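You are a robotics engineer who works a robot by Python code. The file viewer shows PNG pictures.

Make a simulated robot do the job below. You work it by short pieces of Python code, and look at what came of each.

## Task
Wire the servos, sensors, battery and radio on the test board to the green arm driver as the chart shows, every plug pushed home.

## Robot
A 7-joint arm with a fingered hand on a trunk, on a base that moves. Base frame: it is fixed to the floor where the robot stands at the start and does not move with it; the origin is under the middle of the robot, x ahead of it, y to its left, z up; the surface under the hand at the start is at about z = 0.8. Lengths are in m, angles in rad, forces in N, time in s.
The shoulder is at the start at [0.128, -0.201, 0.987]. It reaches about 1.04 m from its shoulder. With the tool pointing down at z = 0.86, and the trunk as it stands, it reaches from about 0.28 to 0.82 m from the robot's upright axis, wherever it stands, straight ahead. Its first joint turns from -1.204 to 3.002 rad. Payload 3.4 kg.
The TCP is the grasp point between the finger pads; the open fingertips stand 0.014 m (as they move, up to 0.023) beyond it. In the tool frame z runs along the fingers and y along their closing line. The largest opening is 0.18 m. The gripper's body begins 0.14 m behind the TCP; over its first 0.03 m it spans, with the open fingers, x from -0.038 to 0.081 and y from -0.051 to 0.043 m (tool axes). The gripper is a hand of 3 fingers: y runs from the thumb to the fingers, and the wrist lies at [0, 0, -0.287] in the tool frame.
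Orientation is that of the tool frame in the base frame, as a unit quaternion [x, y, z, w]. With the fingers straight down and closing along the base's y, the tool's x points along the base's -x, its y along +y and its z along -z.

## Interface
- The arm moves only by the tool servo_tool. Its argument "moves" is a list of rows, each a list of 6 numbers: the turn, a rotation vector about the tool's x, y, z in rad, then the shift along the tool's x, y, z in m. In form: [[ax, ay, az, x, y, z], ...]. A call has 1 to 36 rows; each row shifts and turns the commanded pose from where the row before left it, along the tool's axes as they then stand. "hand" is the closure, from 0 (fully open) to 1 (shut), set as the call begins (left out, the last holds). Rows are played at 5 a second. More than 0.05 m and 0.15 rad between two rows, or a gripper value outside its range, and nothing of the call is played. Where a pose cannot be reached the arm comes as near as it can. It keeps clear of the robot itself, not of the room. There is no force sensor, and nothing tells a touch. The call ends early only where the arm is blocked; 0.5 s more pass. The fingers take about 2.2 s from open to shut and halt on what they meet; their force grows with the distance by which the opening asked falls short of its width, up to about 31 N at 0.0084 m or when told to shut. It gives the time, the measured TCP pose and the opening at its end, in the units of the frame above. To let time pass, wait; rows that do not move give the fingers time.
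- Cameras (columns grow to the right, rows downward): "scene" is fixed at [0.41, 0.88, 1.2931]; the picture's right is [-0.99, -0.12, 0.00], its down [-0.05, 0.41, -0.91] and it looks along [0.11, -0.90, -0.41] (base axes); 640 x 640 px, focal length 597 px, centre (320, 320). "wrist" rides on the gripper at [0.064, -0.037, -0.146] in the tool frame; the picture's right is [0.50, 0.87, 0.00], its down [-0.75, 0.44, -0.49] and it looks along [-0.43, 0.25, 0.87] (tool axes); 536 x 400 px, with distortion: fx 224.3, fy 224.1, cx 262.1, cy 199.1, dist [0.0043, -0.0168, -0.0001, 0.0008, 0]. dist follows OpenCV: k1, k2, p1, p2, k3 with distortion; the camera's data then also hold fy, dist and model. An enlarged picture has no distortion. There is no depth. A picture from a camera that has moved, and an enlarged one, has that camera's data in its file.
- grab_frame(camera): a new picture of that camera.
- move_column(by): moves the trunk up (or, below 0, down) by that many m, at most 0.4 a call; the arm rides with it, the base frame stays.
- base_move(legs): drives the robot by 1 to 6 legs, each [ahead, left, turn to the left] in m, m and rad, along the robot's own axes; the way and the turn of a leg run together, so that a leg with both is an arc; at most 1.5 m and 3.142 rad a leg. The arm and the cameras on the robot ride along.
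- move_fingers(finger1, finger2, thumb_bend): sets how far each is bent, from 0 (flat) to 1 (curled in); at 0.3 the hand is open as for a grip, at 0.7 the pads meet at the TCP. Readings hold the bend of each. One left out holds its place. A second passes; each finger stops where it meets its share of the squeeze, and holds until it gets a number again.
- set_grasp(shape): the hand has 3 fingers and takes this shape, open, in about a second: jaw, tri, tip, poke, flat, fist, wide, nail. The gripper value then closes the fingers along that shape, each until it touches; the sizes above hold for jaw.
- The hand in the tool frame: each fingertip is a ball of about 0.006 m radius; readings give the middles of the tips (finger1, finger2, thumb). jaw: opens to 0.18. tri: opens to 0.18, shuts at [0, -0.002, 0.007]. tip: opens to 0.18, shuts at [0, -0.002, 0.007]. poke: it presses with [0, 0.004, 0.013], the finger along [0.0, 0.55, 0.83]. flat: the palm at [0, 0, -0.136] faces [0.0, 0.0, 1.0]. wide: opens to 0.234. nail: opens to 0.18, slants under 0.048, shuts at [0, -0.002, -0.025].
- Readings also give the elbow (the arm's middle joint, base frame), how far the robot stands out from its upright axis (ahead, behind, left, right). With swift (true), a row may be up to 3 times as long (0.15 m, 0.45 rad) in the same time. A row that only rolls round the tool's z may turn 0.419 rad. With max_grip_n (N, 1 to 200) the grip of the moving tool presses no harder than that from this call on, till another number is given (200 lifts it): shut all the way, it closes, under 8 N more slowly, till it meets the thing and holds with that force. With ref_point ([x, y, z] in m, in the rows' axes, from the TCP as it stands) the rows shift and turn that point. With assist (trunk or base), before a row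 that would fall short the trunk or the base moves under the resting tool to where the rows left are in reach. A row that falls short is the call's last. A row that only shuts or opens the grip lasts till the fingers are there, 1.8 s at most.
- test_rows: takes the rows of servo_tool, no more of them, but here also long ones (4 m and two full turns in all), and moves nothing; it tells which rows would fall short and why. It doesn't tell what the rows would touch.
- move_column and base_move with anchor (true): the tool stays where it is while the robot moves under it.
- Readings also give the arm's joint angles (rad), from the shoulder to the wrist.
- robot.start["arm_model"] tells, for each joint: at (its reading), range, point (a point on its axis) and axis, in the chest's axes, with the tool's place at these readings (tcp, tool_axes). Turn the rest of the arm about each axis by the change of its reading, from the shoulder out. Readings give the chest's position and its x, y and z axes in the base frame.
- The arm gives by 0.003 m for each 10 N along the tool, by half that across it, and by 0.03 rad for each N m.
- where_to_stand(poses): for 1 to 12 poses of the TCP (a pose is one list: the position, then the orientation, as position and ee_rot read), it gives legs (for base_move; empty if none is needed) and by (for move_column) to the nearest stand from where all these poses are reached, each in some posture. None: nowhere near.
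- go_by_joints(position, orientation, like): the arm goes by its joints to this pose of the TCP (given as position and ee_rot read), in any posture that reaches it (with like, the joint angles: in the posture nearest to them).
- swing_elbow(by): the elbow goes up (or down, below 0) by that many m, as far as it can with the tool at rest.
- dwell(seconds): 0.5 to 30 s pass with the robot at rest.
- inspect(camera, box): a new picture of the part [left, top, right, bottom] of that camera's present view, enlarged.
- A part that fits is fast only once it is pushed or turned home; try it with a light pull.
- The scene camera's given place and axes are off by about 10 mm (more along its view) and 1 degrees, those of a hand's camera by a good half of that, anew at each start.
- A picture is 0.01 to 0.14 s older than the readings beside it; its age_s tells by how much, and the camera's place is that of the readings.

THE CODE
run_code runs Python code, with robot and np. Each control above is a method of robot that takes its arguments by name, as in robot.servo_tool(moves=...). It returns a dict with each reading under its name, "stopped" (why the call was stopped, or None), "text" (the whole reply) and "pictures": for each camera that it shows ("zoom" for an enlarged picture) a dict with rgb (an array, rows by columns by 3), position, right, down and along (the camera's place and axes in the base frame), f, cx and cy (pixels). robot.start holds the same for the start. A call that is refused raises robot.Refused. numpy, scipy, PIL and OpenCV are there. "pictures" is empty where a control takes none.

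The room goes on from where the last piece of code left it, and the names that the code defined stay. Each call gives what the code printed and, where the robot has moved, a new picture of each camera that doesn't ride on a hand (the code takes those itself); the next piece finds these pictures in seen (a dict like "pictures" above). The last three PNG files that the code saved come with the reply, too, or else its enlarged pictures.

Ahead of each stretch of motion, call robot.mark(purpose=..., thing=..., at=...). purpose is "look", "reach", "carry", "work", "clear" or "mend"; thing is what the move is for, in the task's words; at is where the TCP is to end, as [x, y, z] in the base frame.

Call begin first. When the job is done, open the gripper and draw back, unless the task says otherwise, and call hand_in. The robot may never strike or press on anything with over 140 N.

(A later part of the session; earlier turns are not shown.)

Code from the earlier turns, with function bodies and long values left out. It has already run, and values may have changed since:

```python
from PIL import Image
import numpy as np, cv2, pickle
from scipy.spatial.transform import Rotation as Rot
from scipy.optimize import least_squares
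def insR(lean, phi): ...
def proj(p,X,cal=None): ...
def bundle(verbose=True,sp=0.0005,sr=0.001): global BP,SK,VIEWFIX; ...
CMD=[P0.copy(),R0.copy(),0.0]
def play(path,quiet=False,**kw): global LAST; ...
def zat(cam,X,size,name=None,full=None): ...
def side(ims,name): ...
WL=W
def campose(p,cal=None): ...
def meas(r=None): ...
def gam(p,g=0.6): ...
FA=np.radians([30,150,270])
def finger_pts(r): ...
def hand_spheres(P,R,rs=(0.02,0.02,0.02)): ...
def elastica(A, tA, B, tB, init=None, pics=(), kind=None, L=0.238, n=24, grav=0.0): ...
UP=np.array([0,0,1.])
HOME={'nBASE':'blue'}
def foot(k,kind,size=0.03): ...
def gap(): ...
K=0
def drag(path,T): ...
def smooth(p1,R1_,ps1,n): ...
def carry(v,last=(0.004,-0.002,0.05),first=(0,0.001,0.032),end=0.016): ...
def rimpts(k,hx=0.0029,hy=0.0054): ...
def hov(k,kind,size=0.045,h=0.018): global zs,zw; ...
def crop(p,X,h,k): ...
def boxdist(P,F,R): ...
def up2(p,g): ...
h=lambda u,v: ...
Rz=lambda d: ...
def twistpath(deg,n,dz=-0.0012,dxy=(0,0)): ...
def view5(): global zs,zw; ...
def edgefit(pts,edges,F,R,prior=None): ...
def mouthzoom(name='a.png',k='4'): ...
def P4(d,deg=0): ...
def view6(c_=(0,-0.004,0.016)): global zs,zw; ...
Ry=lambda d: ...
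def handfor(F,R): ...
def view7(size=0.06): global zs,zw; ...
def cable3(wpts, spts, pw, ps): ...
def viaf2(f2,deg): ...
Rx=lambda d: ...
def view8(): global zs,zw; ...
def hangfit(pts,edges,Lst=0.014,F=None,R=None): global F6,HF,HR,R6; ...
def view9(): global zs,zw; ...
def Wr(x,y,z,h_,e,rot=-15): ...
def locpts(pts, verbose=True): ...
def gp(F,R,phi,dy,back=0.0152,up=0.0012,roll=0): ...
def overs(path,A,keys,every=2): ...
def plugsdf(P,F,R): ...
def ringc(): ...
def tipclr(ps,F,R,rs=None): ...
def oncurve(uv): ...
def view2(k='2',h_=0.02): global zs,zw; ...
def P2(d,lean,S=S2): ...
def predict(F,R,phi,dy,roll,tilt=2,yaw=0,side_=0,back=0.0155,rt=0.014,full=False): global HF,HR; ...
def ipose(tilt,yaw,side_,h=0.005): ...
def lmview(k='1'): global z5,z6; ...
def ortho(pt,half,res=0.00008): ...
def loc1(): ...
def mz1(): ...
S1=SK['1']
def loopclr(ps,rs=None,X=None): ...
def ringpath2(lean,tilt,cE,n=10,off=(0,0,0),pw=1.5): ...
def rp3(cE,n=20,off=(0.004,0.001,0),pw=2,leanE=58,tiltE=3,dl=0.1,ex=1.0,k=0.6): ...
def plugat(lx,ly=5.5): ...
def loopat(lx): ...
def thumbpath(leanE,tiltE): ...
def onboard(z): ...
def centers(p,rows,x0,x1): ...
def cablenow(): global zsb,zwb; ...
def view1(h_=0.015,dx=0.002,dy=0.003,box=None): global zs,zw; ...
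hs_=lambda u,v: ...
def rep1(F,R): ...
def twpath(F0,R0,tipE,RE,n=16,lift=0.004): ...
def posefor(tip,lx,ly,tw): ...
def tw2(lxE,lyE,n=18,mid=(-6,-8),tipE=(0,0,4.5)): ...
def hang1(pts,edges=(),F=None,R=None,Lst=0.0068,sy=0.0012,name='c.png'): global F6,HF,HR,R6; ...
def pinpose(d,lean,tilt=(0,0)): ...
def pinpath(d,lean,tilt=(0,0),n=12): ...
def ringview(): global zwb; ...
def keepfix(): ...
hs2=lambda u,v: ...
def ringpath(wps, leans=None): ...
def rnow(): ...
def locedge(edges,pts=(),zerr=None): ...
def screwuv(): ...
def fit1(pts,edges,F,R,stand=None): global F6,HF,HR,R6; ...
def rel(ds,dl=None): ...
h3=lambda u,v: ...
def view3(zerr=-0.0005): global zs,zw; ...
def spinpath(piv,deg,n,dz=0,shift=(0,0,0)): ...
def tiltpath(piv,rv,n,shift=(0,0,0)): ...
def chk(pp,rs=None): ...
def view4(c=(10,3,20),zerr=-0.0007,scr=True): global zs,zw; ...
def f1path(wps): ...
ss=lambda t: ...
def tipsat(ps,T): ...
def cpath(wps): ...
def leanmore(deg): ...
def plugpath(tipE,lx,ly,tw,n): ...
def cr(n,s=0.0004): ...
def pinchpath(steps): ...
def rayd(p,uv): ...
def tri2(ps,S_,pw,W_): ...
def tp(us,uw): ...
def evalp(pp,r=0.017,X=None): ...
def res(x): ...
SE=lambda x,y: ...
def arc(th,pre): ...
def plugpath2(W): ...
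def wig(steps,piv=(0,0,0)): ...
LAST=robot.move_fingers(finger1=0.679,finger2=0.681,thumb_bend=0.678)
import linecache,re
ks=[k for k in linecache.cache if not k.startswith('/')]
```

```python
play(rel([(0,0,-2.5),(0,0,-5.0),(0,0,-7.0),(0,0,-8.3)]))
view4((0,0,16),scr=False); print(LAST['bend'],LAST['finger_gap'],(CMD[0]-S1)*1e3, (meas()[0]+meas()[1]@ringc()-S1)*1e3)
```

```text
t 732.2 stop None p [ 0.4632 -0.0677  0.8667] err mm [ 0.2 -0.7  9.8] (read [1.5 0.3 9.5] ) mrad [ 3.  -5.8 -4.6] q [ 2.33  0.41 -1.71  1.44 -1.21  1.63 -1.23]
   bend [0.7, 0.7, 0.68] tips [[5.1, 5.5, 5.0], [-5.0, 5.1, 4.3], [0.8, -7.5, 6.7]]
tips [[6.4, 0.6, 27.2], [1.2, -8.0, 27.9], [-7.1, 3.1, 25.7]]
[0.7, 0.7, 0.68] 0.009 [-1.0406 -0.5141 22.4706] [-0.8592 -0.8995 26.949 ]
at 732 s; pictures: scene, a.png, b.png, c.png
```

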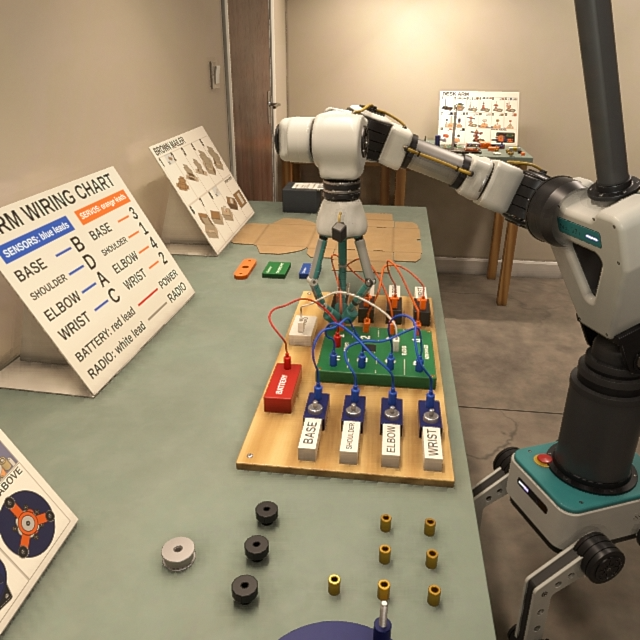

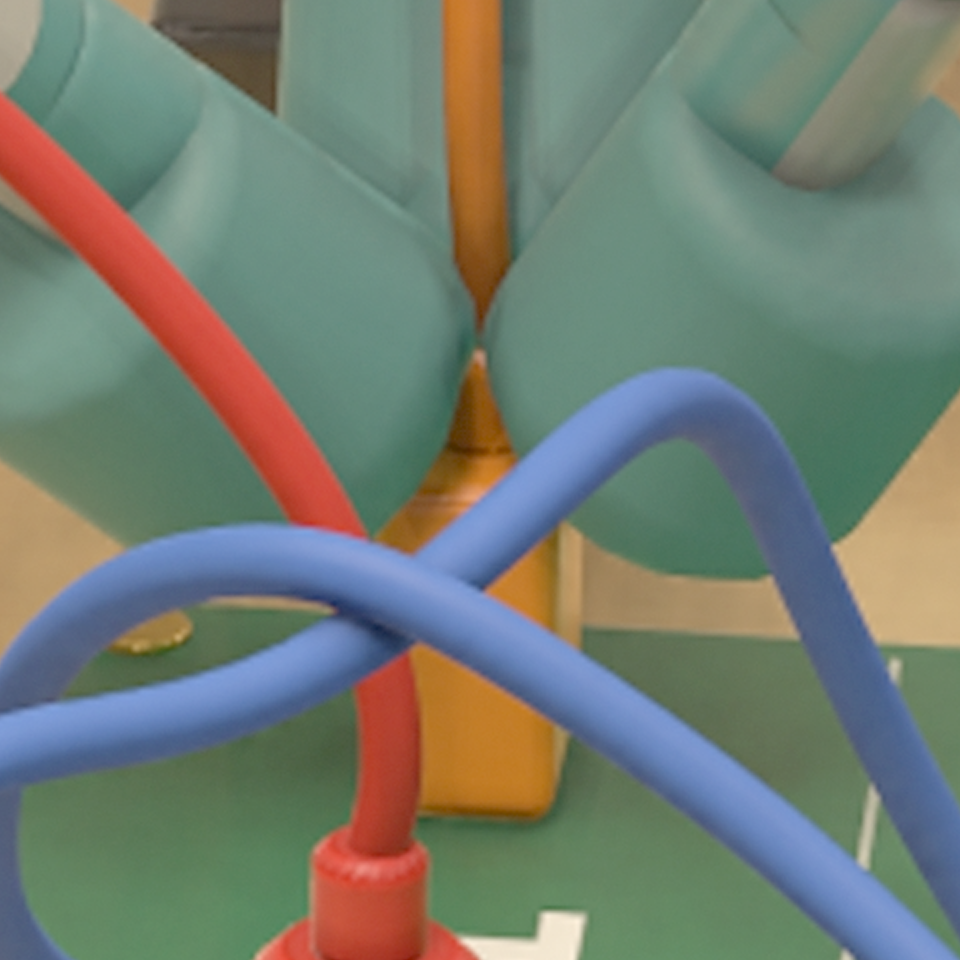

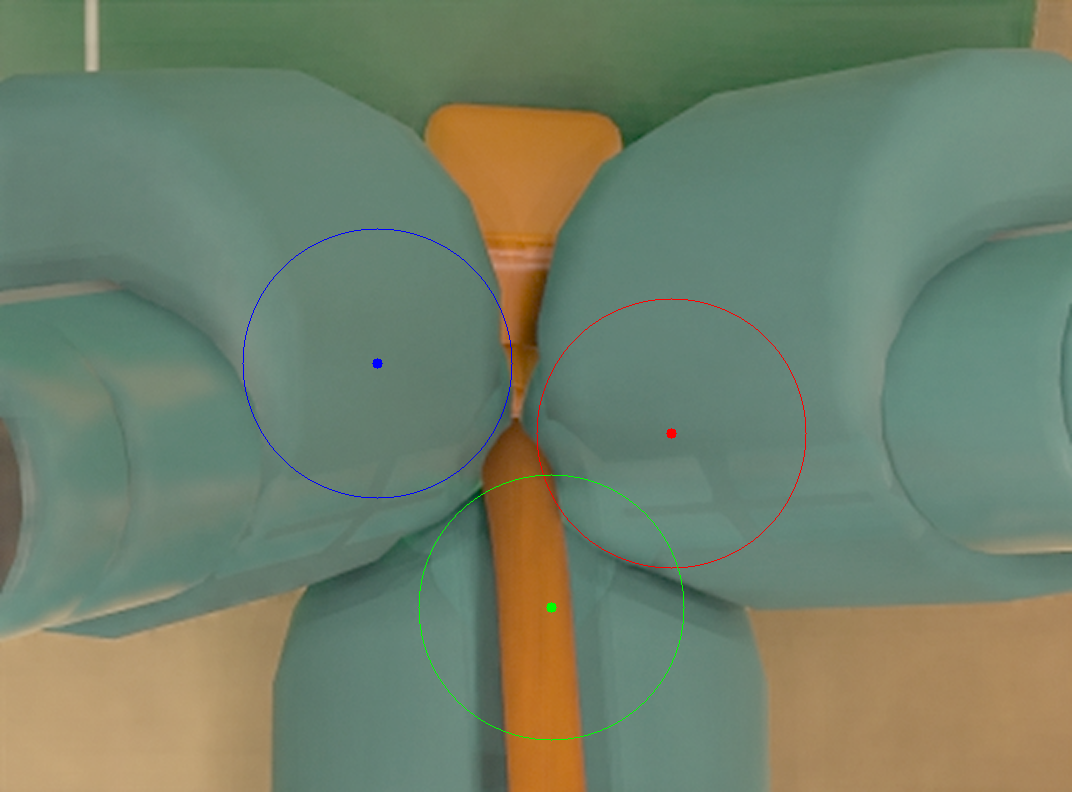

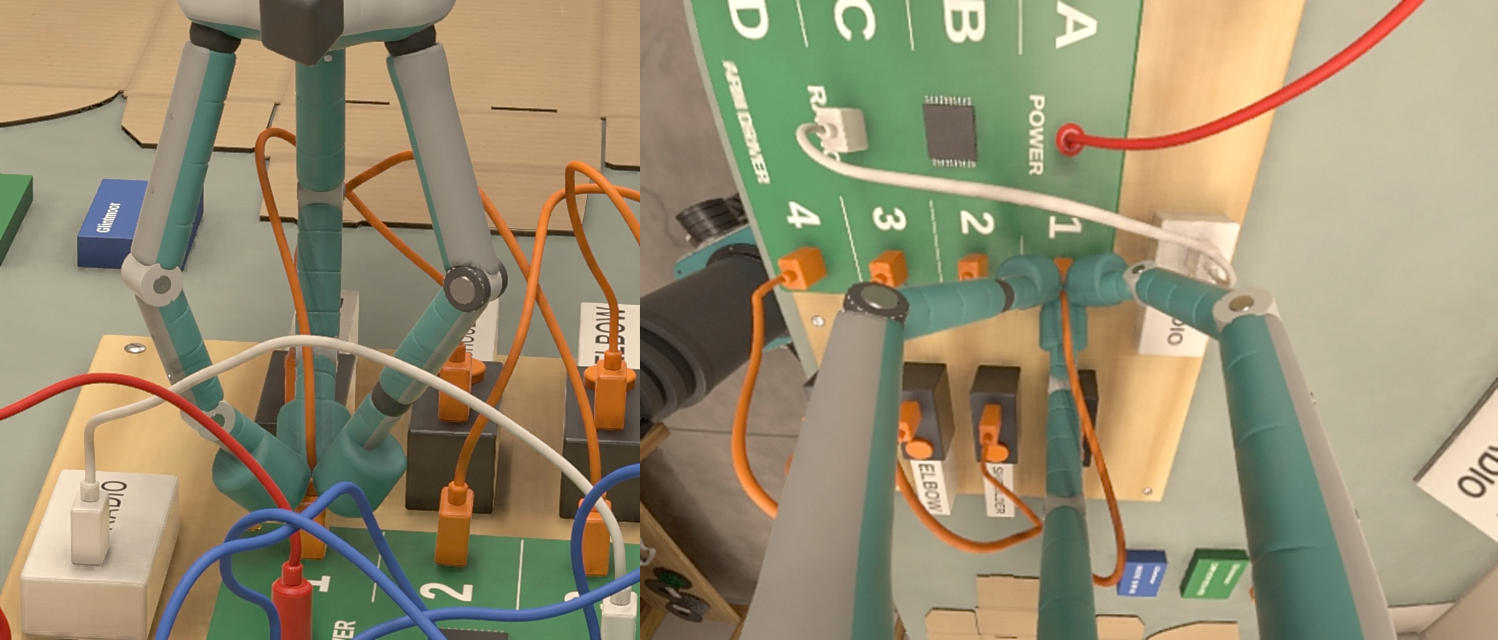

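```python
HOME['1']='orange'
side([foot(k,'orange') for k in ('1','2','3','4')],'a.png')
print(K,{k:np.round((v-S1)*1e3).tolist() for k,v in SK.items()})
zsL=zat('scene',S1+[-0.04,-0.01,0.06],0.16); Image.fromarray(up2(zsL,0.7)).save('b.png')
zwL=zat('wrist',S1+[-0.04,-0.01,0.05],0.2,full=WL); Image.fromarray(up2(zwL,0.7)).save('c.png')
```

```text
0 {'1': [0.0, 0.0, 0.0], '2': [-44.0, 1.0, 0.0], '3': [-88.0, 2.0, 0.0], '4': [-132.0, 3.0, 0.0], 'A': [3.0, 128.0, 0.0], 'B': [-41.0, 129.0, 0.0], 'C': [-85.0, 130.0, 0.0], 'D': [-129.0, 131.0, 0.0], 'POWER': [2.0, 64.0, 0.0], 'RADIO': [-94.0, 66.0, 0.0], 'sBASE': [10.0, -96.0, 8.0], 'nBASE': [17.0, 224.0, -2.0], 'sSH': [-42.0, -95.0, 8.0], 'nSH': [-35.0, 225.0, -2.0], 'sEL': [-94.0, -94.0, 8.0], 'nEL': [-87.0, 226.0, -2.0], 'sWR': [-146.0, -93.0, 8.0], 'nWR': [-139.0, 227.0, -2.0], 'batt': [72.0, 152.0, 4.0], 'radio': [68.0, 12.0, -0.0]}
at 732 s; pictures: a.png, b.png, c.png
```

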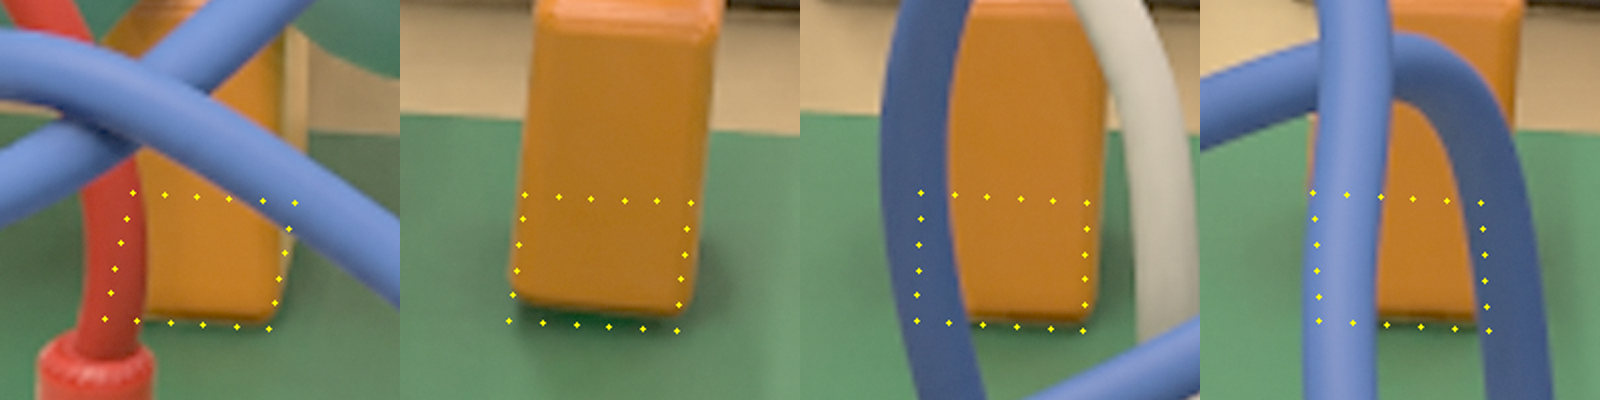

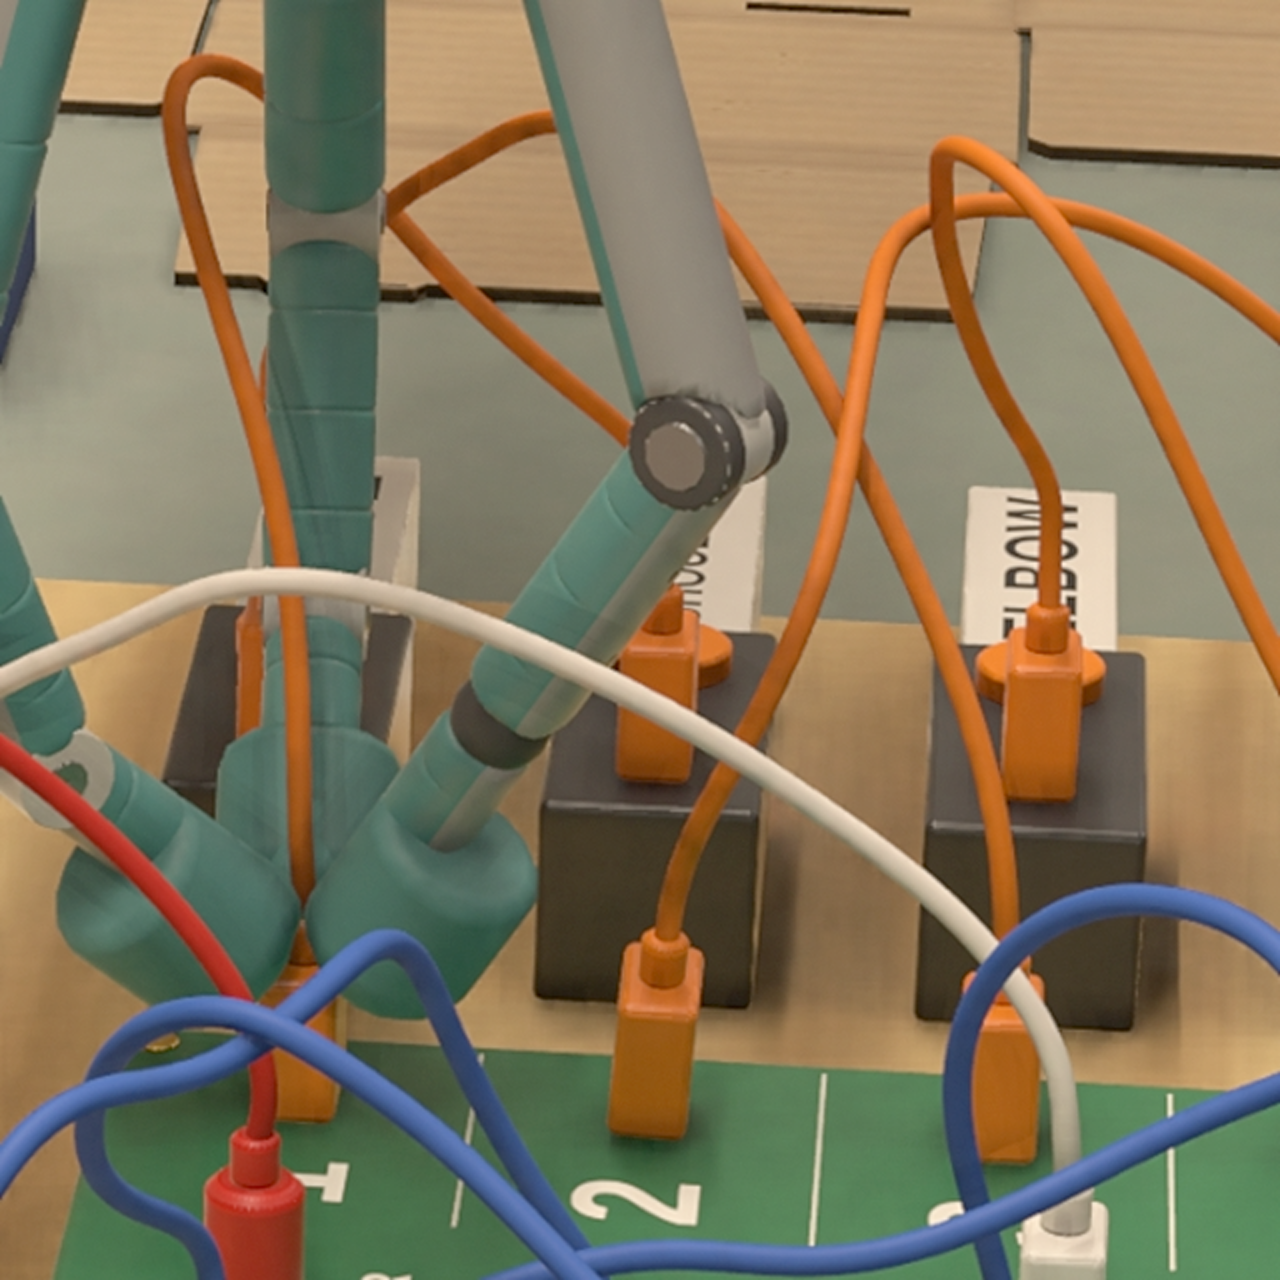

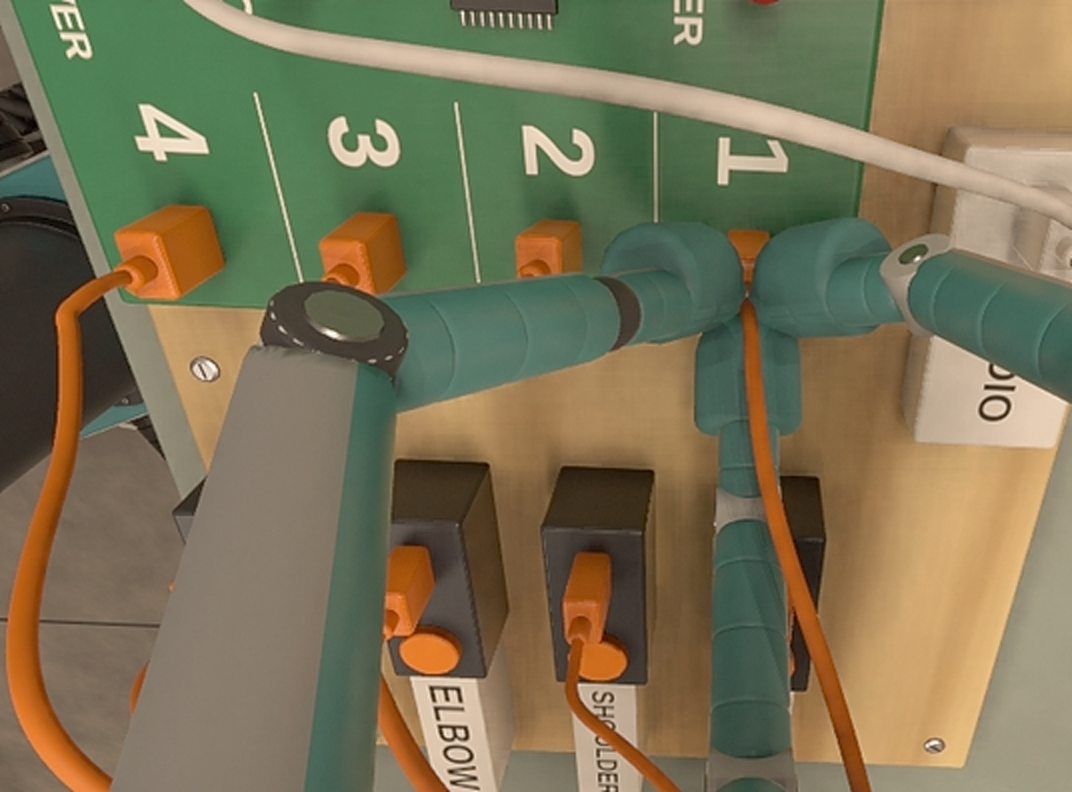

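```python
im=cv2.resize(gam(WL,0.7)['rgb'],None,fx=2.5,fy=2.5,interpolation=cv2.INTER_CUBIC); Image.fromarray(im).save('a.png')
zsM=zat('scene',S1+[-0.06,-0.01,0.07],0.28); Image.fromarray(up2(zsM,0.7)).save('b.png')
```

```text
at 732 s; pictures: a.png, b.png
```

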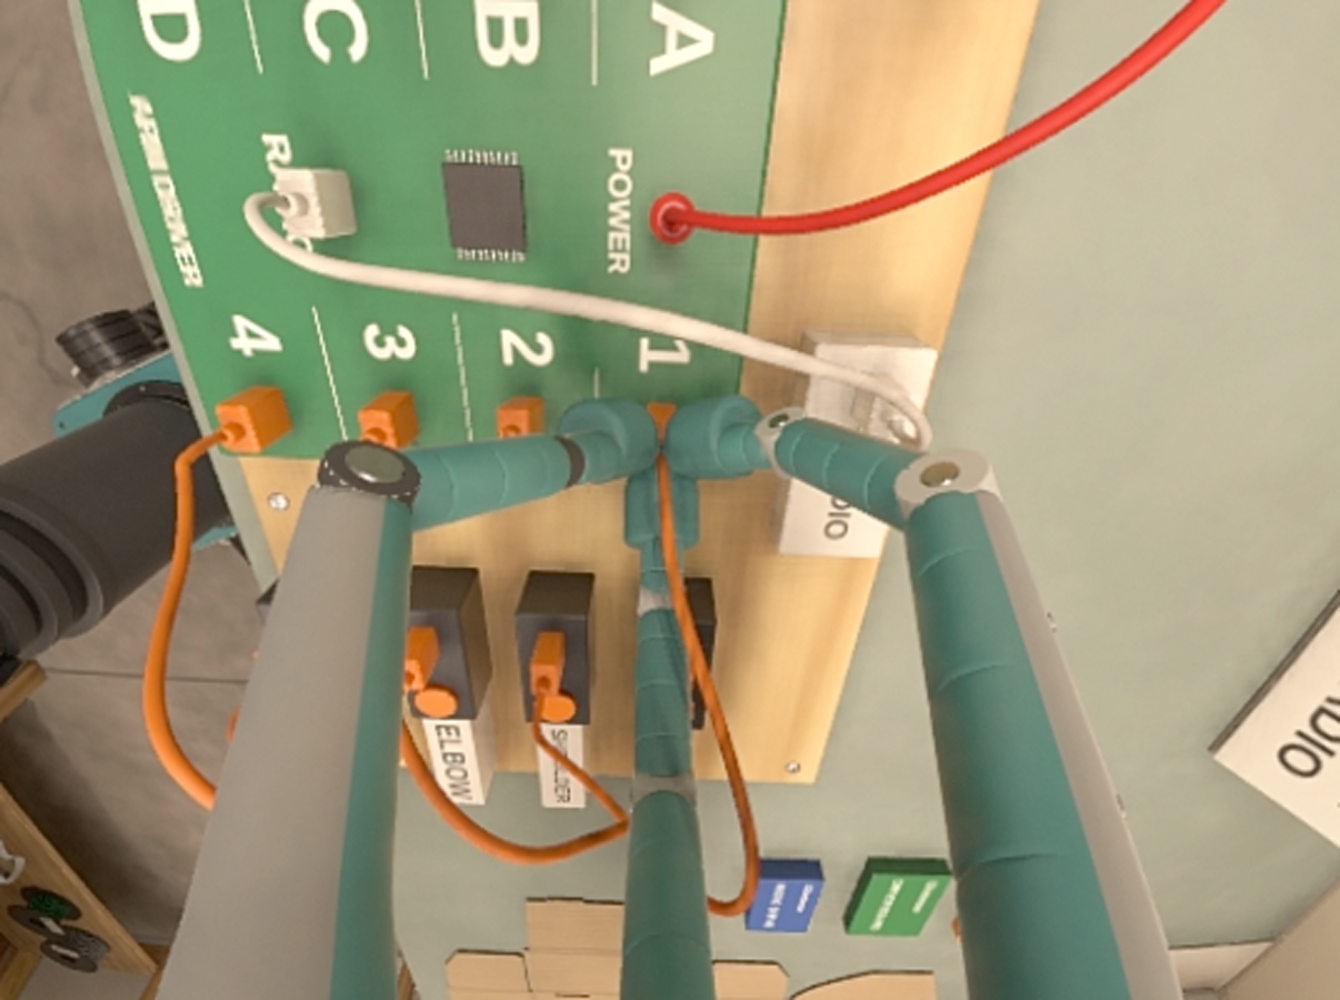

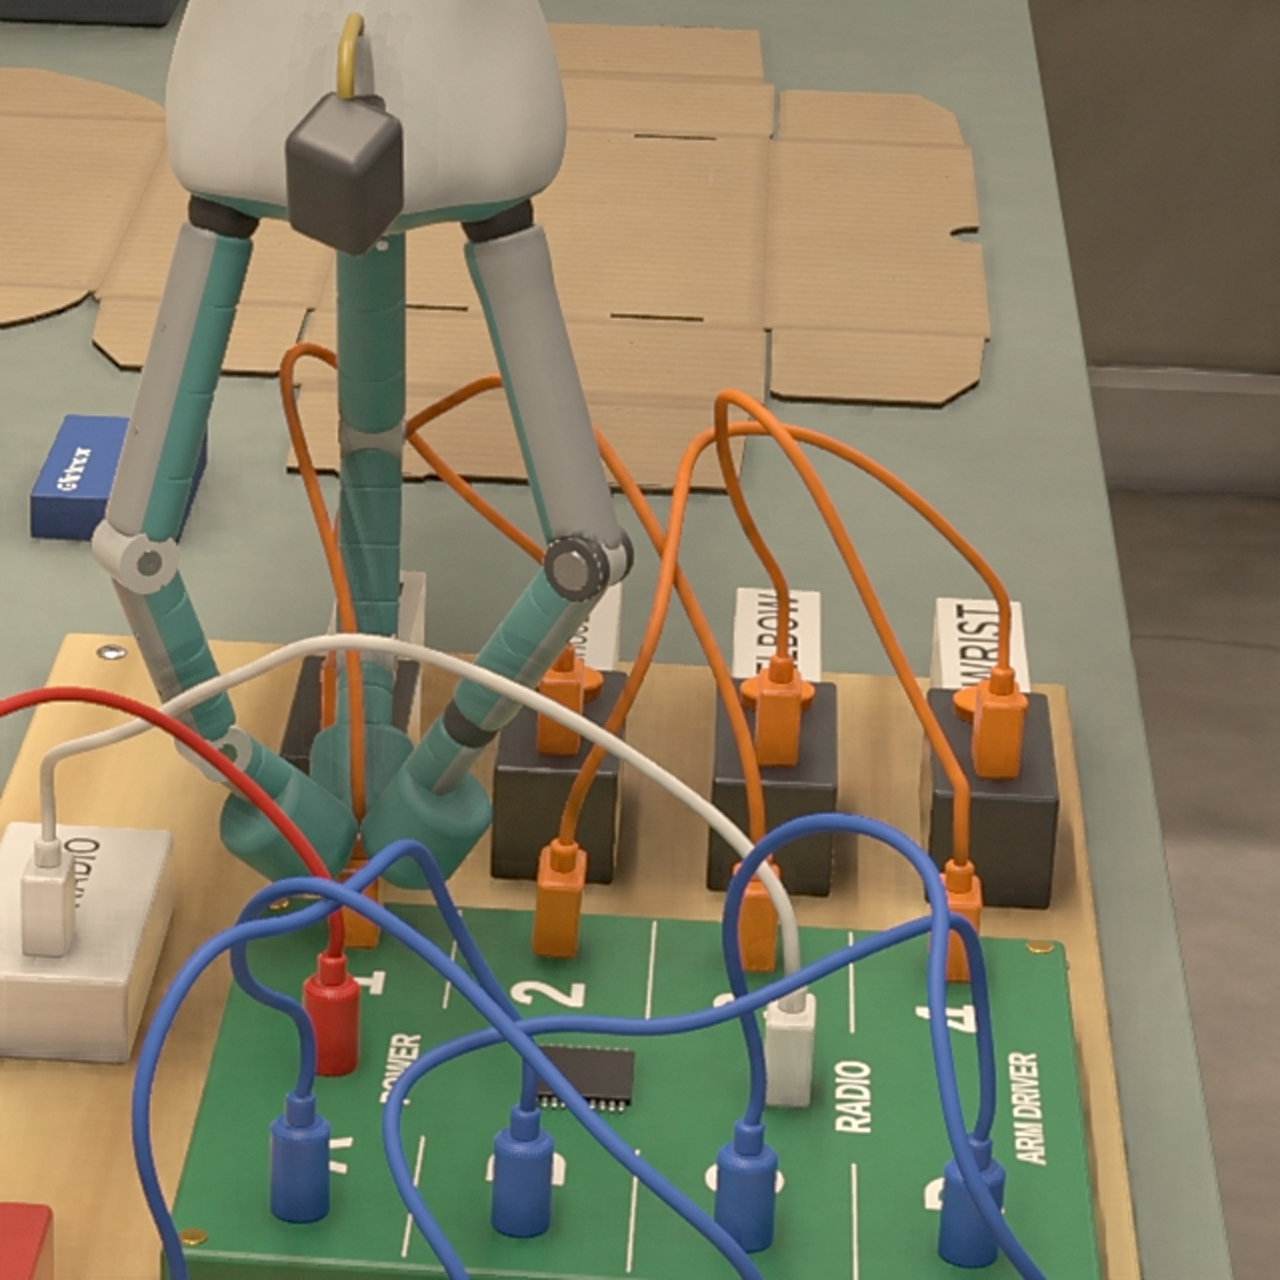

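```python
WL1=WL
def fitlead(A,B,sp,wp,L=0.238,n=24,init=None):
    X0=elastica(A,UP,B,UP,L=L,n=n) if init is None else init; hh=L/n
    def pd(pic,X,pts,sc):
        if not len(pts): return []
        U=proj(pic,X); P=np.array(pts,float)/sc; a=U[:-1]; d=U[1:]-a
        t=np.clip(((P[:,None]-a[None])*d[None]).sum(2)/(d*d).sum(1)[None],0,1); e=np.linalg.norm(a[None]+t[...,None]*d[None]-P[:,None],axis=2); j=e.argmin(1)
        return e.min(1)/pic['f']*np.linalg.norm(X[j]-campose(pic)[0],axis=1)/0.002
    def res(x):
        X=np.r_[[A],x.reshape(-1,3),[B]]; d=np.diff(X,axis=0); l=np.linalg.norm(d,axis=1); T=np.r_[[UP],d/l[:,None],[-UP]]
        return np.concatenate([(l-hh)/hh*8,np.diff(T,axis=0).ravel()*1.5,pd(zsM,X,sp,2),pd(WL1,X,wp,2.5)])
    s=least_squares(res,X0[1:-1].ravel(),x_scale=0.01,max_nfev=60); X=np.r_[[A],s.x.reshape(-1,3),[B]]
    print('max res mm',np.round(np.abs(s.fun[-(len(sp)+len(wp)):]).max()*2,1),np.round((X[::2]-S1)*1e3).astype(int).tolist()); return X
bt=lambda k:SK[k]+[0,0,0.026]
LD={}
LD['3']=fitlead(bt('3'),bt('sBASE'),[(757,830),(750,770),(720,680),(680,585),(640,495),(600,435),(495,381),(460,392),(420,420)],[(408,745),(440,810),(490,848),(530,857),(580,845),(620,828)])
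LD['1']=fitlead(bt('1'),bt('sSH'),[(358,800),(356,700),(345,600),(320,510),(295,430),(287,380),(305,348),(335,360),(415,440),(470,500),(540,555)],[(662,470),(675,580),(700,680),(735,780),(752,860),(740,905),(715,905),(620,815),(580,775),(540,735),(542,700)])
LD['2']=fitlead(S1+[-0.046,0.005,0.027],bt('sWR'),[(567,835),(580,780),(620,710),(660,610),(678,520),(695,450),(740,428),(800,435),(880,475),(960,545),(1003,610),(1003,660)],[])
LD['w']=fitlead(bt('radio'),bt('RADIO'),[(48,830),(48,765),(100,738),(180,705),(260,665),(340,641),(400,648),(500,685),(600,738),(700,808),(770,880),(790,940)],[(925,435),(905,398),(820,365),(700,330),(560,298),(420,283),(320,263),(262,230),(255,203)])
print(np.round(finger_pts(0.008)*1e3),np.round(finger_pts(0.02)*1e3),FA)
```

```text
max res mm 0.4 [[-88, 2, 26], [-85, 1, 46], [-78, -2, 64], [-69, -9, 80], [-61, -18, 96], [-50, -30, 107], [-40, -45, 115], [-25, -58, 113], [-12, -67, 102], [-2, -77, 88], [5, -86, 72], [8, -93, 53], [10, -96, 34]]
max res mm 0.8 [[0, 0, 26], [1, -6, 45], [3, -17, 61], [8, -30, 75], [14, -43, 89], [21, -58, 101], [23, -76, 109], [17, -93, 105], [5, -102, 92], [-9, -103, 77], [-24, -100, 65], [-39, -96, 53], [-42, -95, 34]]
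max res mm 0.3 [[-46, 5, 27], [-49, 6, 46], [-58, 6, 64], [-64, 1, 82], [-67, -11, 98], [-69, -28, 107], [-78, -46, 107], [-90, -61, 102], [-104, -72, 93], [-118, -80, 82], [-132, -85, 69], [-143, -90, 53], [-146, -93, 34]]
max res mm 0.4 [[68, 12, 26], [67, 16, 45], [57, 28, 57], [42, 37, 66], [27, 43, 78], [11, 49, 88], [-7, 54, 92], [-26, 56, 87], [-44, 55, 79], [-61, 56, 68], [-78, 59, 58], [-90, 66, 45], [-94, 66, 26]]
[[   8.    7.]
 [  32.  -23.]
 [  52.  -68.]
 [  33. -137.]] [[  20.    7.]
 [  44.  -23.]
 [  60.  -68.]
 [  33. -137.]] [0.5236 2.618  4.7124]
at 732 s; pictures: none, as the robot has not moved
```

```python
def HS(P,R,r):
    C,Rad,Lb=hand_spheres(P,R,(r,r,r))
    pad=np.array([[(r+0.008)*np.cos(a),(r+0.008)*np.sin(a),0.005] for a in FA])
    return np.r_[C,P+pad@R.T],np.r_[Rad,[0.0115]*3],Lb+['pad0','pad1','pad2']
def dn(X,k=6): return np.concatenate([np.linspace(X[i],X[i+1],k,endpoint=False) for i in range(len(X)-1)])
LDD={k:dn(X) for k,X in LD.items()}
def lclr(P,R,r):
    C,Rad,Lb=HS(P,R,r); o={}
    for k,X in LDD.items():
        D=np.linalg.norm(C[:,None]-X[None],axis=2)-Rad[:,None]-0.0017; i,j=np.unravel_index(D.argmin(),D.shape); o[k]=(round(float(D.min()*1e3),1),Lb[i],int(j*238/len(X)))
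    return o
print('now',lclr(meas()[0],meas()[1],0.008))
for lean in (120,130,140,150,160,170,180,190):
    print(lean,lclr(S1+[-0.045,0.002,0.033],insR(lean,0),0.009))
print(robot.test_rows(moves=[[0,0,0,0,0,0]])['text'][:300]); print(LAST["joints allow a turn about the tool's z of"])
```

```text
now {'3': (8.8, 'f1.2', 160), '1': (-1.2, 'f0.0', 0), '2': (14.4, 'f2.1', 19), 'w': (10.5, 'f0.1', 64)}
120 {'3': (13.5, 'f1.2', 100), '1': (8.9, 'f0.1', 23), '2': (-2.8, 'f1.2', 109), 'w': (10.7, 'f2.1', 178)}
130 {'3': (8.5, 'f1.2', 105), '1': (12.6, 'f0.1', 19), '2': (-1.6, 'f2.0', 0), 'w': (15.8, 'f2.1', 181)}
140 {'3': (3.0, 'f1.2', 112), '1': (16.9, 'pad0', 0), '2': (-1.3, 'f2.0', 0), 'w': (21.7, 'f2.1', 185)}
150 {'3': (-2.8, 'f1.2', 117), '1': (18.9, 'pad0', 0), '2': (-0.9, 'f2.0', 0), 'w': (15.0, 'f0.2', 107)}
160 {'3': (-6.1, 'f1.2', 122), '1': (21.3, 'pad0', 0), '2': (-0.4, 'f2.0', 0), 'w': (9.2, 'f0.2', 112)}
170 {'3': (-1.0, 'f2.1', 31), '1': (24.1, 'pad0', 0), '2': (-0.0, 'f0.0', 0), 'w': (4.8, 'f0.2', 119)}
180 {'3': (-5.9, 'f2.1', 31), '1': (22.6, 'f1.1', 56), '2': (-0.5, 'f0.0', 0), 'w': (2.2, 'f0.1', 130)}
190 {'3': (-5.9, 'f2.1', 38), '1': (15.9, 'f1.1', 56), '2': (-1.0, 'f0.0', 0), 'w': (0.7, 'f0.1', 138)}
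every row is in reach
fingertips at the last pose, as now bent (base frame): [[0.471, -0.065, 0.852], [0.466, -0.073, 0.852], [0.458, -0.063, 0.851]]
[4.538, -1.745]
at 732 s; pictures: scene
```

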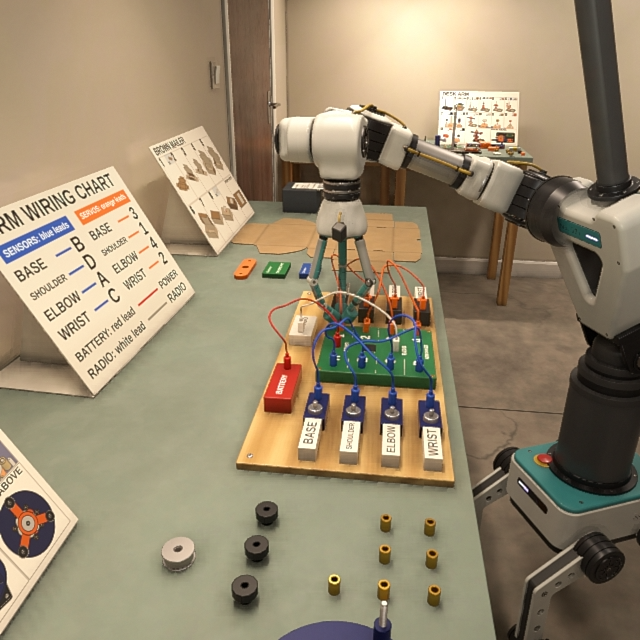

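```python
def arc2(ym,zm,lm,n=12,le=139,sk=1.0):
    out=[]
    for s in np.linspace(0,1,n+1):
        a=(1-np.cos(np.pi*s))/2; b=np.sin(np.pi*s)
        out.append((np.array([-45.5*a,3.5*a+ym*b**sk,44+(zm-44)*b]),150+(le-150)*a+lm*b))
    return out
res=[]
for r in (0.015,0.017,0.020):
  for ym in (8,11,14,17,20):
    for zm in (46,50):
      for lm in (-10,0,10):
        w=arc2(ym,zm,lm); cs=[lclr(S1+p*1e-3,insR(l,0),r) for p,l in w]
        m={k:min((c[k] for c in cs),key=lambda t:t[0]) for k in LD}
        res.append((min(m['1'][0],m['2'][0],m['3'][0]+4,m['w'][0]+4),r,ym,zm,lm,m))
res.sort(key=lambda t:-t[0])
for t in res[:8]: print(t)
```

```text
(-2.3, 0.015, 14, 50, -10, {'3': (-6.3, 'f1.1', 107), '1': (-1.7, 'pad1', 21), '2': (0.7, 'f1.0', 13), 'w': (1.3, 'f2.1', 170)})
(-2.4000000000000004, 0.015, 11, 50, -10, {'3': (-6.4, 'f1.1', 110), '1': (-0.8, 'f1.0', 16), '2': (2.6, 'f1.0', 13), 'w': (4.2, 'f2.1', 170)})
(-2.5, 0.017, 17, 50, -10, {'3': (-6.5, 'f1.1', 104), '1': (-1.2, 'f1.0', 16), '2': (0.3, 'f1.0', 13), 'w': (-2.9, 'f2.1', 171)})
(-2.5, 0.02, 14, 50, -10, {'3': (-6.5, 'f1.2', 119), '1': (1.9, 'f1.0', 18), '2': (4.6, 'f1.0', 13), 'w': (-1.9, 'f2.1', 173)})
(-2.5999999999999996, 0.017, 11, 46, 10, {'3': (-6.6, 'f1.2', 120), '1': (-0.8, 'pad1', 21), '2': (4.7, 'pad2', 14), 'w': (-2.7, 'f0.1', 85)})
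(-2.5999999999999996, 0.017, 14, 50, -10, {'3': (-6.6, 'f1.1', 109), '1': (-0.4, 'f1.0', 16), '2': (2.1, 'f1.0', 13), 'w': (-0.0, 'f2.1', 171)})
(-2.7, 0.02, 14, 46, 10, {'3': (-6.7, 'f1.2', 119), '1': (-0.3, 'pad1', 21), '2': (6.6, 'f1.0', 9), 'w': (-6.4, 'f0.1', 77)})
(-2.7, 0.02, 20, 50, 0, {'3': (-6.7, 'f1.2', 114), '1': (-2.1, 'pad1', 21), '2': (2.2, 'f1.0', 11), 'w': (-6.2, 'f0.1', 80)})
at 732 s; pictures: none, as the robot has not moved
```

```python
def lclr2(P,R,r):
    C,Rad,Lb=HS(P,R,r); o={}
    for k,X in LDD.items():
        D=np.linalg.norm(C[:,None]-X[None],axis=2)-Rad[:,None]-0.0017; s=np.arange(len(X))*238/len(X); root=(s<50)|(s>188)
        for nm,m in ((k+'r',root),(k+'m',~root)):
            Dm=D[:,m]; i,j=np.unravel_index(Dm.argmin(),Dm.shape); o[nm]=(round(float(Dm.min()*1e3),1),Lb[i],int(s[m][j]))
    return o
res=[]
for r in (0.017,0.020):
 for le in (150,156):
  for ym in (7,9,11,14):
    for zm in (44,48):
      for lm in (-10,-5,0,5):
        w=arc2(ym,zm,lm,le=le); cs=[lclr2(S1+p*1e-3,insR(l,0),r) for p,l in w]
        m={k:min((c[k] for c in cs),key=lambda t:t[0]) for k in cs[0]}
        res.append((min(m['1r'][0],m['2r'][0],m['3r'][0],m['wr'][0],m['wm'][0]+4),r,le,ym,zm,lm,m))
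res.sort(key=lambda t:-t[0])
for t in res[:6]: print(t)
print(lclr2(S1+[-0.045,0.002,0.033],insR(156,0),0.008))
```

```text
(5.5, 0.02, 150, 7, 44, -10, {'3r': (9.7, 'pad2', 14), '3m': (-6.8, 'f1.2', 127), '1r': (5.5, 'f1.0', 16), '1m': (6.7, 'f1.1', 72), '2r': (7.9, 'f2.0', 11), '2m': (19.5, 'f1.1', 109), 'wr': (6.7, 'f0.1', 49), 'wm': (4.9, 'f0.1', 57)})
(5.5, 0.02, 156, 7, 44, -10, {'3r': (6.9, 'pad2', 14), '3m': (-6.8, 'f1.2', 127), '1r': (5.5, 'f1.0', 16), '1m': (6.7, 'f1.1', 72), '2r': (6.8, 'pad2', 13), '2m': (20.1, 'f2.1', 51), 'wr': (6.7, 'f0.1', 49), 'wm': (4.9, 'f0.1', 57)})
(5.2, 0.02, 150, 7, 44, -5, {'3r': (9.7, 'pad2', 14), '3m': (-6.8, 'f1.2', 127), '1r': (5.2, 'f1.0', 16), '1m': (6.7, 'f1.1', 72), '2r': (6.0, 'pad2', 13), '2m': (20.1, 'f2.1', 51), 'wr': (6.5, 'f0.1', 49), 'wm': (4.1, 'f0.1', 61)})
(4.8, 0.02, 150, 7, 48, -10, {'3r': (9.7, 'pad2', 14), '3m': (-9.1, 'f1.2', 127), '1r': (4.8, 'f1.0', 18), '1m': (6.7, 'f1.1', 72), '2r': (7.6, 'f2.0', 14), '2m': (19.3, 'f1.1', 109), 'wr': (6.9, 'f0.1', 49), 'wm': (5.1, 'f0.1', 57)})
(4.8, 0.02, 156, 7, 48, -10, {'3r': (6.9, 'pad2', 14), '3m': (-9.2, 'f1.2', 127), '1r': (4.8, 'f1.0', 18), '1m': (6.7, 'f1.1', 72), '2r': (6.3, 'pad2', 18), '2m': (20.1, 'f2.1', 51), 'wr': (6.9, 'f0.1', 49), 'wm': (5.0, 'f0.1', 57)})
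(4.7, 0.02, 150, 9, 44, -10, {'3r': (9.7, 'pad2', 14), '3m': (-6.4, 'f1.2', 122), '1r': (4.7, 'f1.0', 16), '1m': (6.7, 'f1.1', 72), '2r': (9.0, 'f1.0', 8), '2m': (19.0, 'f1.1', 109), 'wr': (6.4, 'f0.1', 49), 'wm': (4.4, 'f0.1', 59)})
{'3r': (6.9, 'f2.1', 31), '3m': (-5.9, 'f1.2', 120), '1r': (20.9, 'pad0', 0), '1m': (38.9, 'f1.1', 51), '2r': (-1.5, 'f2.0', 0), '2m': (13.7, 'f2.1', 51), 'wr': (32.0, 'f2.1', 188), 'wm': (11.7, 'f0.2', 110)}
at 732 s; pictures: none, as the robot has not moved
```

```python
off=np.array([-0.8,-0.6,0.9]); w=arc2(8,44,-8,n=11,le=152)
R_0=insR(150,0); dR=CMD[1]@R_0.T; print(np.degrees(Rot.from_matrix(dR).as_rotvec()),np.degrees(CMD[2]))
mk=lambda p,l:(S1+(np.array(p)+off)*1e-3,dR@insR(l,0),CMD[2]+np.radians(l-150))
w[-1]=(w[-1][0]+[0,0,-2],w[-1][1]); w[-2]=(w[-2][0]+[0,0,-0.7],w[-2][1])
pp=[mk((0,0,39),150)]+[mk(p,l) for p,l in w]
chk(pp,(0.02,)*3)
robot.mark(purpose='clear',thing='SHOULDER servo plug in socket 1',at=pp[1][0].tolist())
play(pp[:2],hand=0.86,quiet=True)
robot.mark(purpose='mend',thing='WRIST servo plug in socket 2',at=pp[-1][0].tolist())
play(pp[2:])
view4((-45,2,20),scr=False); print((meas()[0]+meas()[1]@ringc()-S1)*1e3)
```

```text
[-0.0862  1.3391  1.3429] 241.3428723573504
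0.04 every row is in reach {'plug 1': (9.6, 'f0.0', 0), 'lead white': (-8.0, 'f0.1', 9), 'lead o1': (-6.5, 'f1.2', 6), 'lead o4': (5.0, 'f1.0', 9), 'plug 2': (11.0, 'f1.0', 9), 'lead o3': (6.7, 'f1.1', 11)}
t 736.0 stop None p [ 0.4183 -0.0624  0.8769] err mm [ 0.6  1.3 -0.4] (read [ 2.4  1.1 -1.8] ) mrad [ 0.  -2.5 -1.4] q [ 2.34  0.4  -1.68  1.54 -1.19  1.63 -1.15]
   bend [0.64, 0.64, 0.64] tips [[16.8, 10.3, 7.6], [-16.7, 10.2, 6.6], [0.6, -19.1, 6.9]]
tips [[-29.1, 14.5, 34.5], [-44.2, -15.3, 35.9], [-62.6, 13.3, 35.9]]
[-45.4642   4.0765  35.4119]
at 736 s; pictures: scene, a.png, b.png, c.png
```

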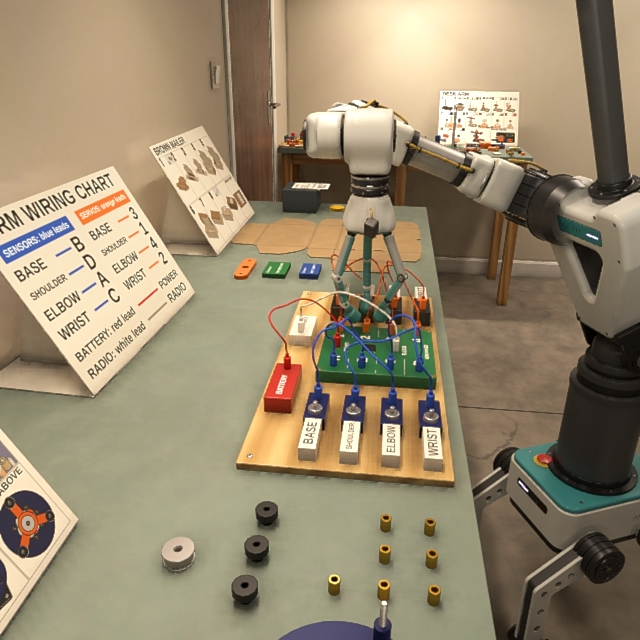

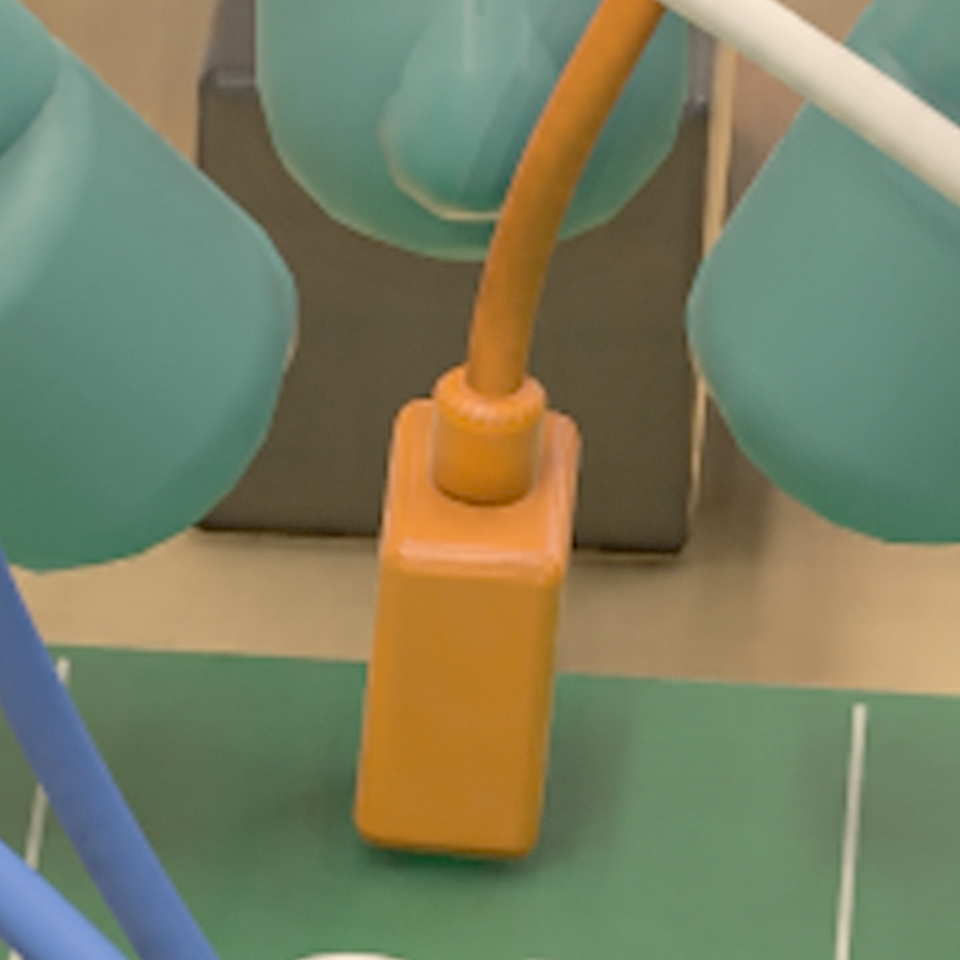

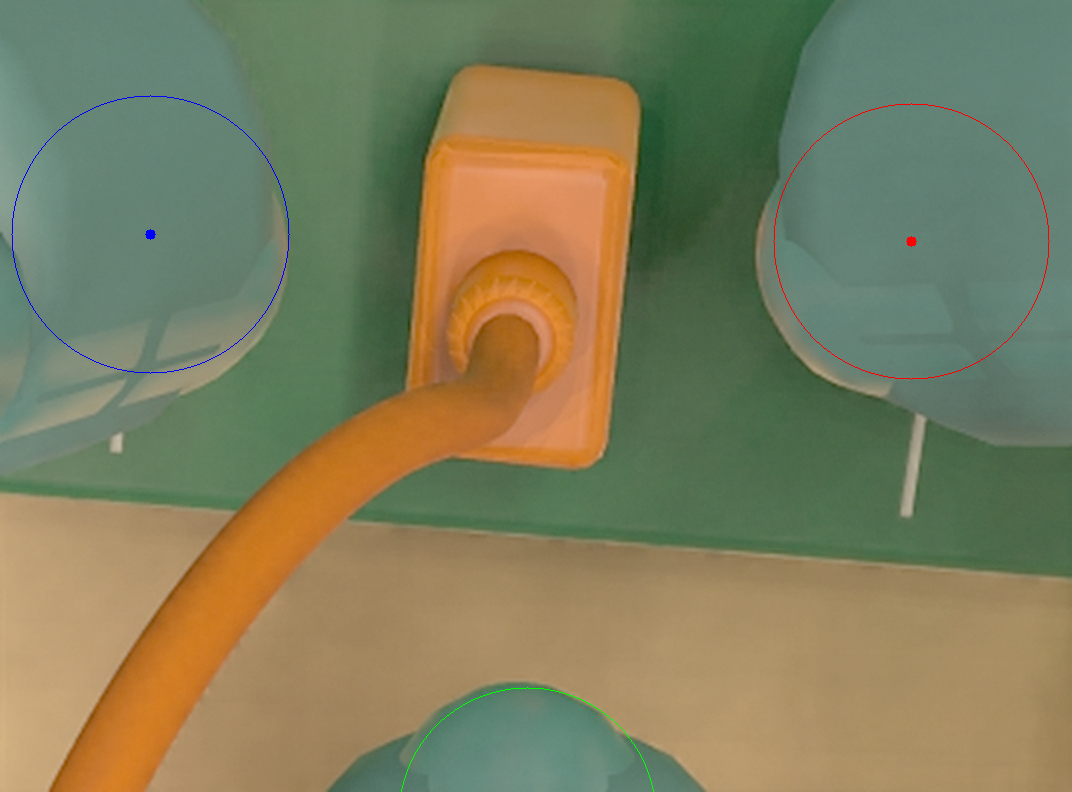

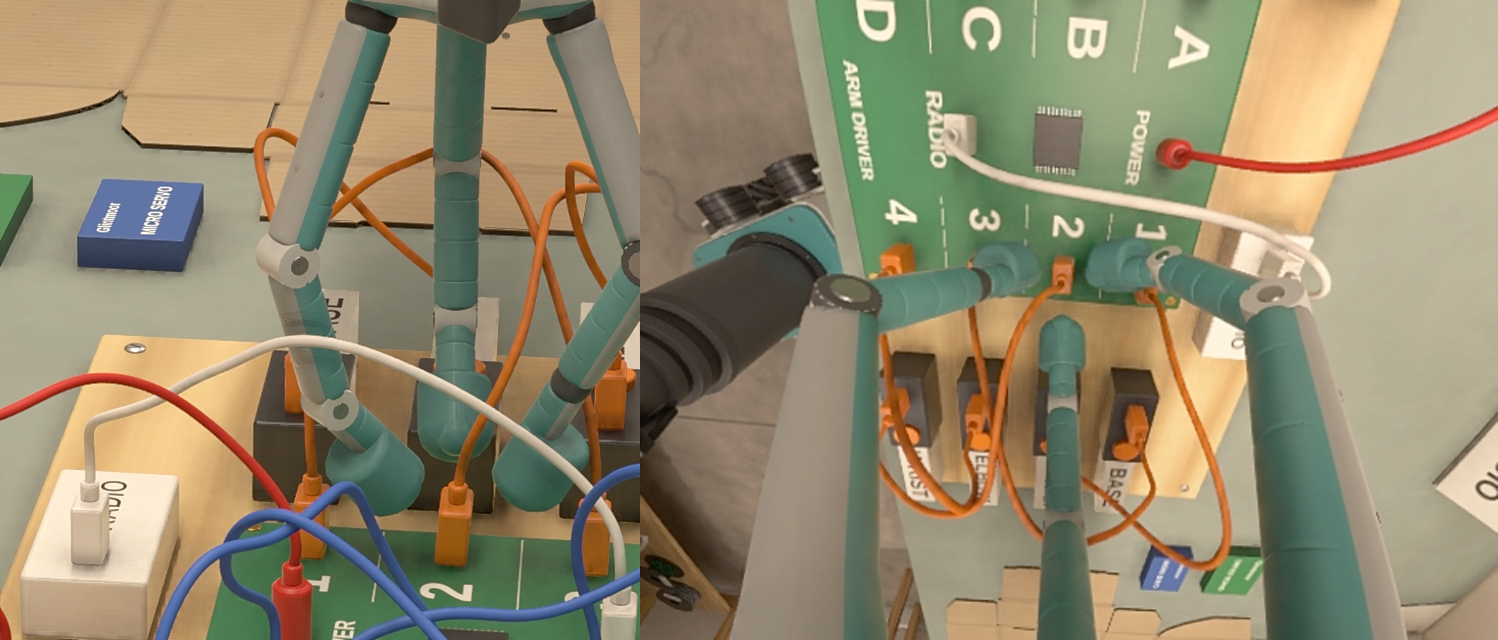

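```python
robot.mark(purpose='mend',thing='WRIST servo plug in socket 2',at=(SK['2']+[0,0,0.032]).tolist())
print((CMD[0]-S1)*1e3)
play(rel([(-0.1,-0.2,-3.5),(-0.3,-0.4,-6.6)]),hand=0.93,quiet=True)
play(rel([(0,0,0),(0,0,-0.3),(0.6,-0.8,-2.3),(1.2,-1.6,-4.5),(1.5,-2.0,-7.0),(1.5,-2.0,-9.5),(1.5,-2.0,-12.0),(1.5,-2.0,-13.8)]),hand=0.978)
view4((-44,1,16),scr=False); print((CMD[0]-S1)*1e3,(meas()[0]+meas()[1]@ringc()-S1)*1e3)
side([foot(k,'orange') for k in ('1','2','3','4')],'c.png')
```

```text
[-46.3   2.9  42.9]
t 739.6 stop None p [ 0.4189 -0.0669  0.8654] err mm [-0.  -0.9  8.4] (read [ 1.2 -0.7  9. ] ) mrad [-1.3 -4.  -2.4] q [ 2.32  0.4  -1.69  1.55 -1.2   1.62 -1.15]
   bend [0.7, 0.7, 0.69] tips [[6.0, 5.1, 5.2], [-5.2, 4.5, 5.5], [0.0, -6.0, 4.5]]
tips [[-38.0, 2.6, 25.6], [-43.5, -7.1, 25.4], [-50.6, 2.3, 26.5]]
[-45.1   0.5  22.5] [-44.1867  -0.2623  25.8624]
at 740 s; pictures: scene, a.png, b.png, c.png
```

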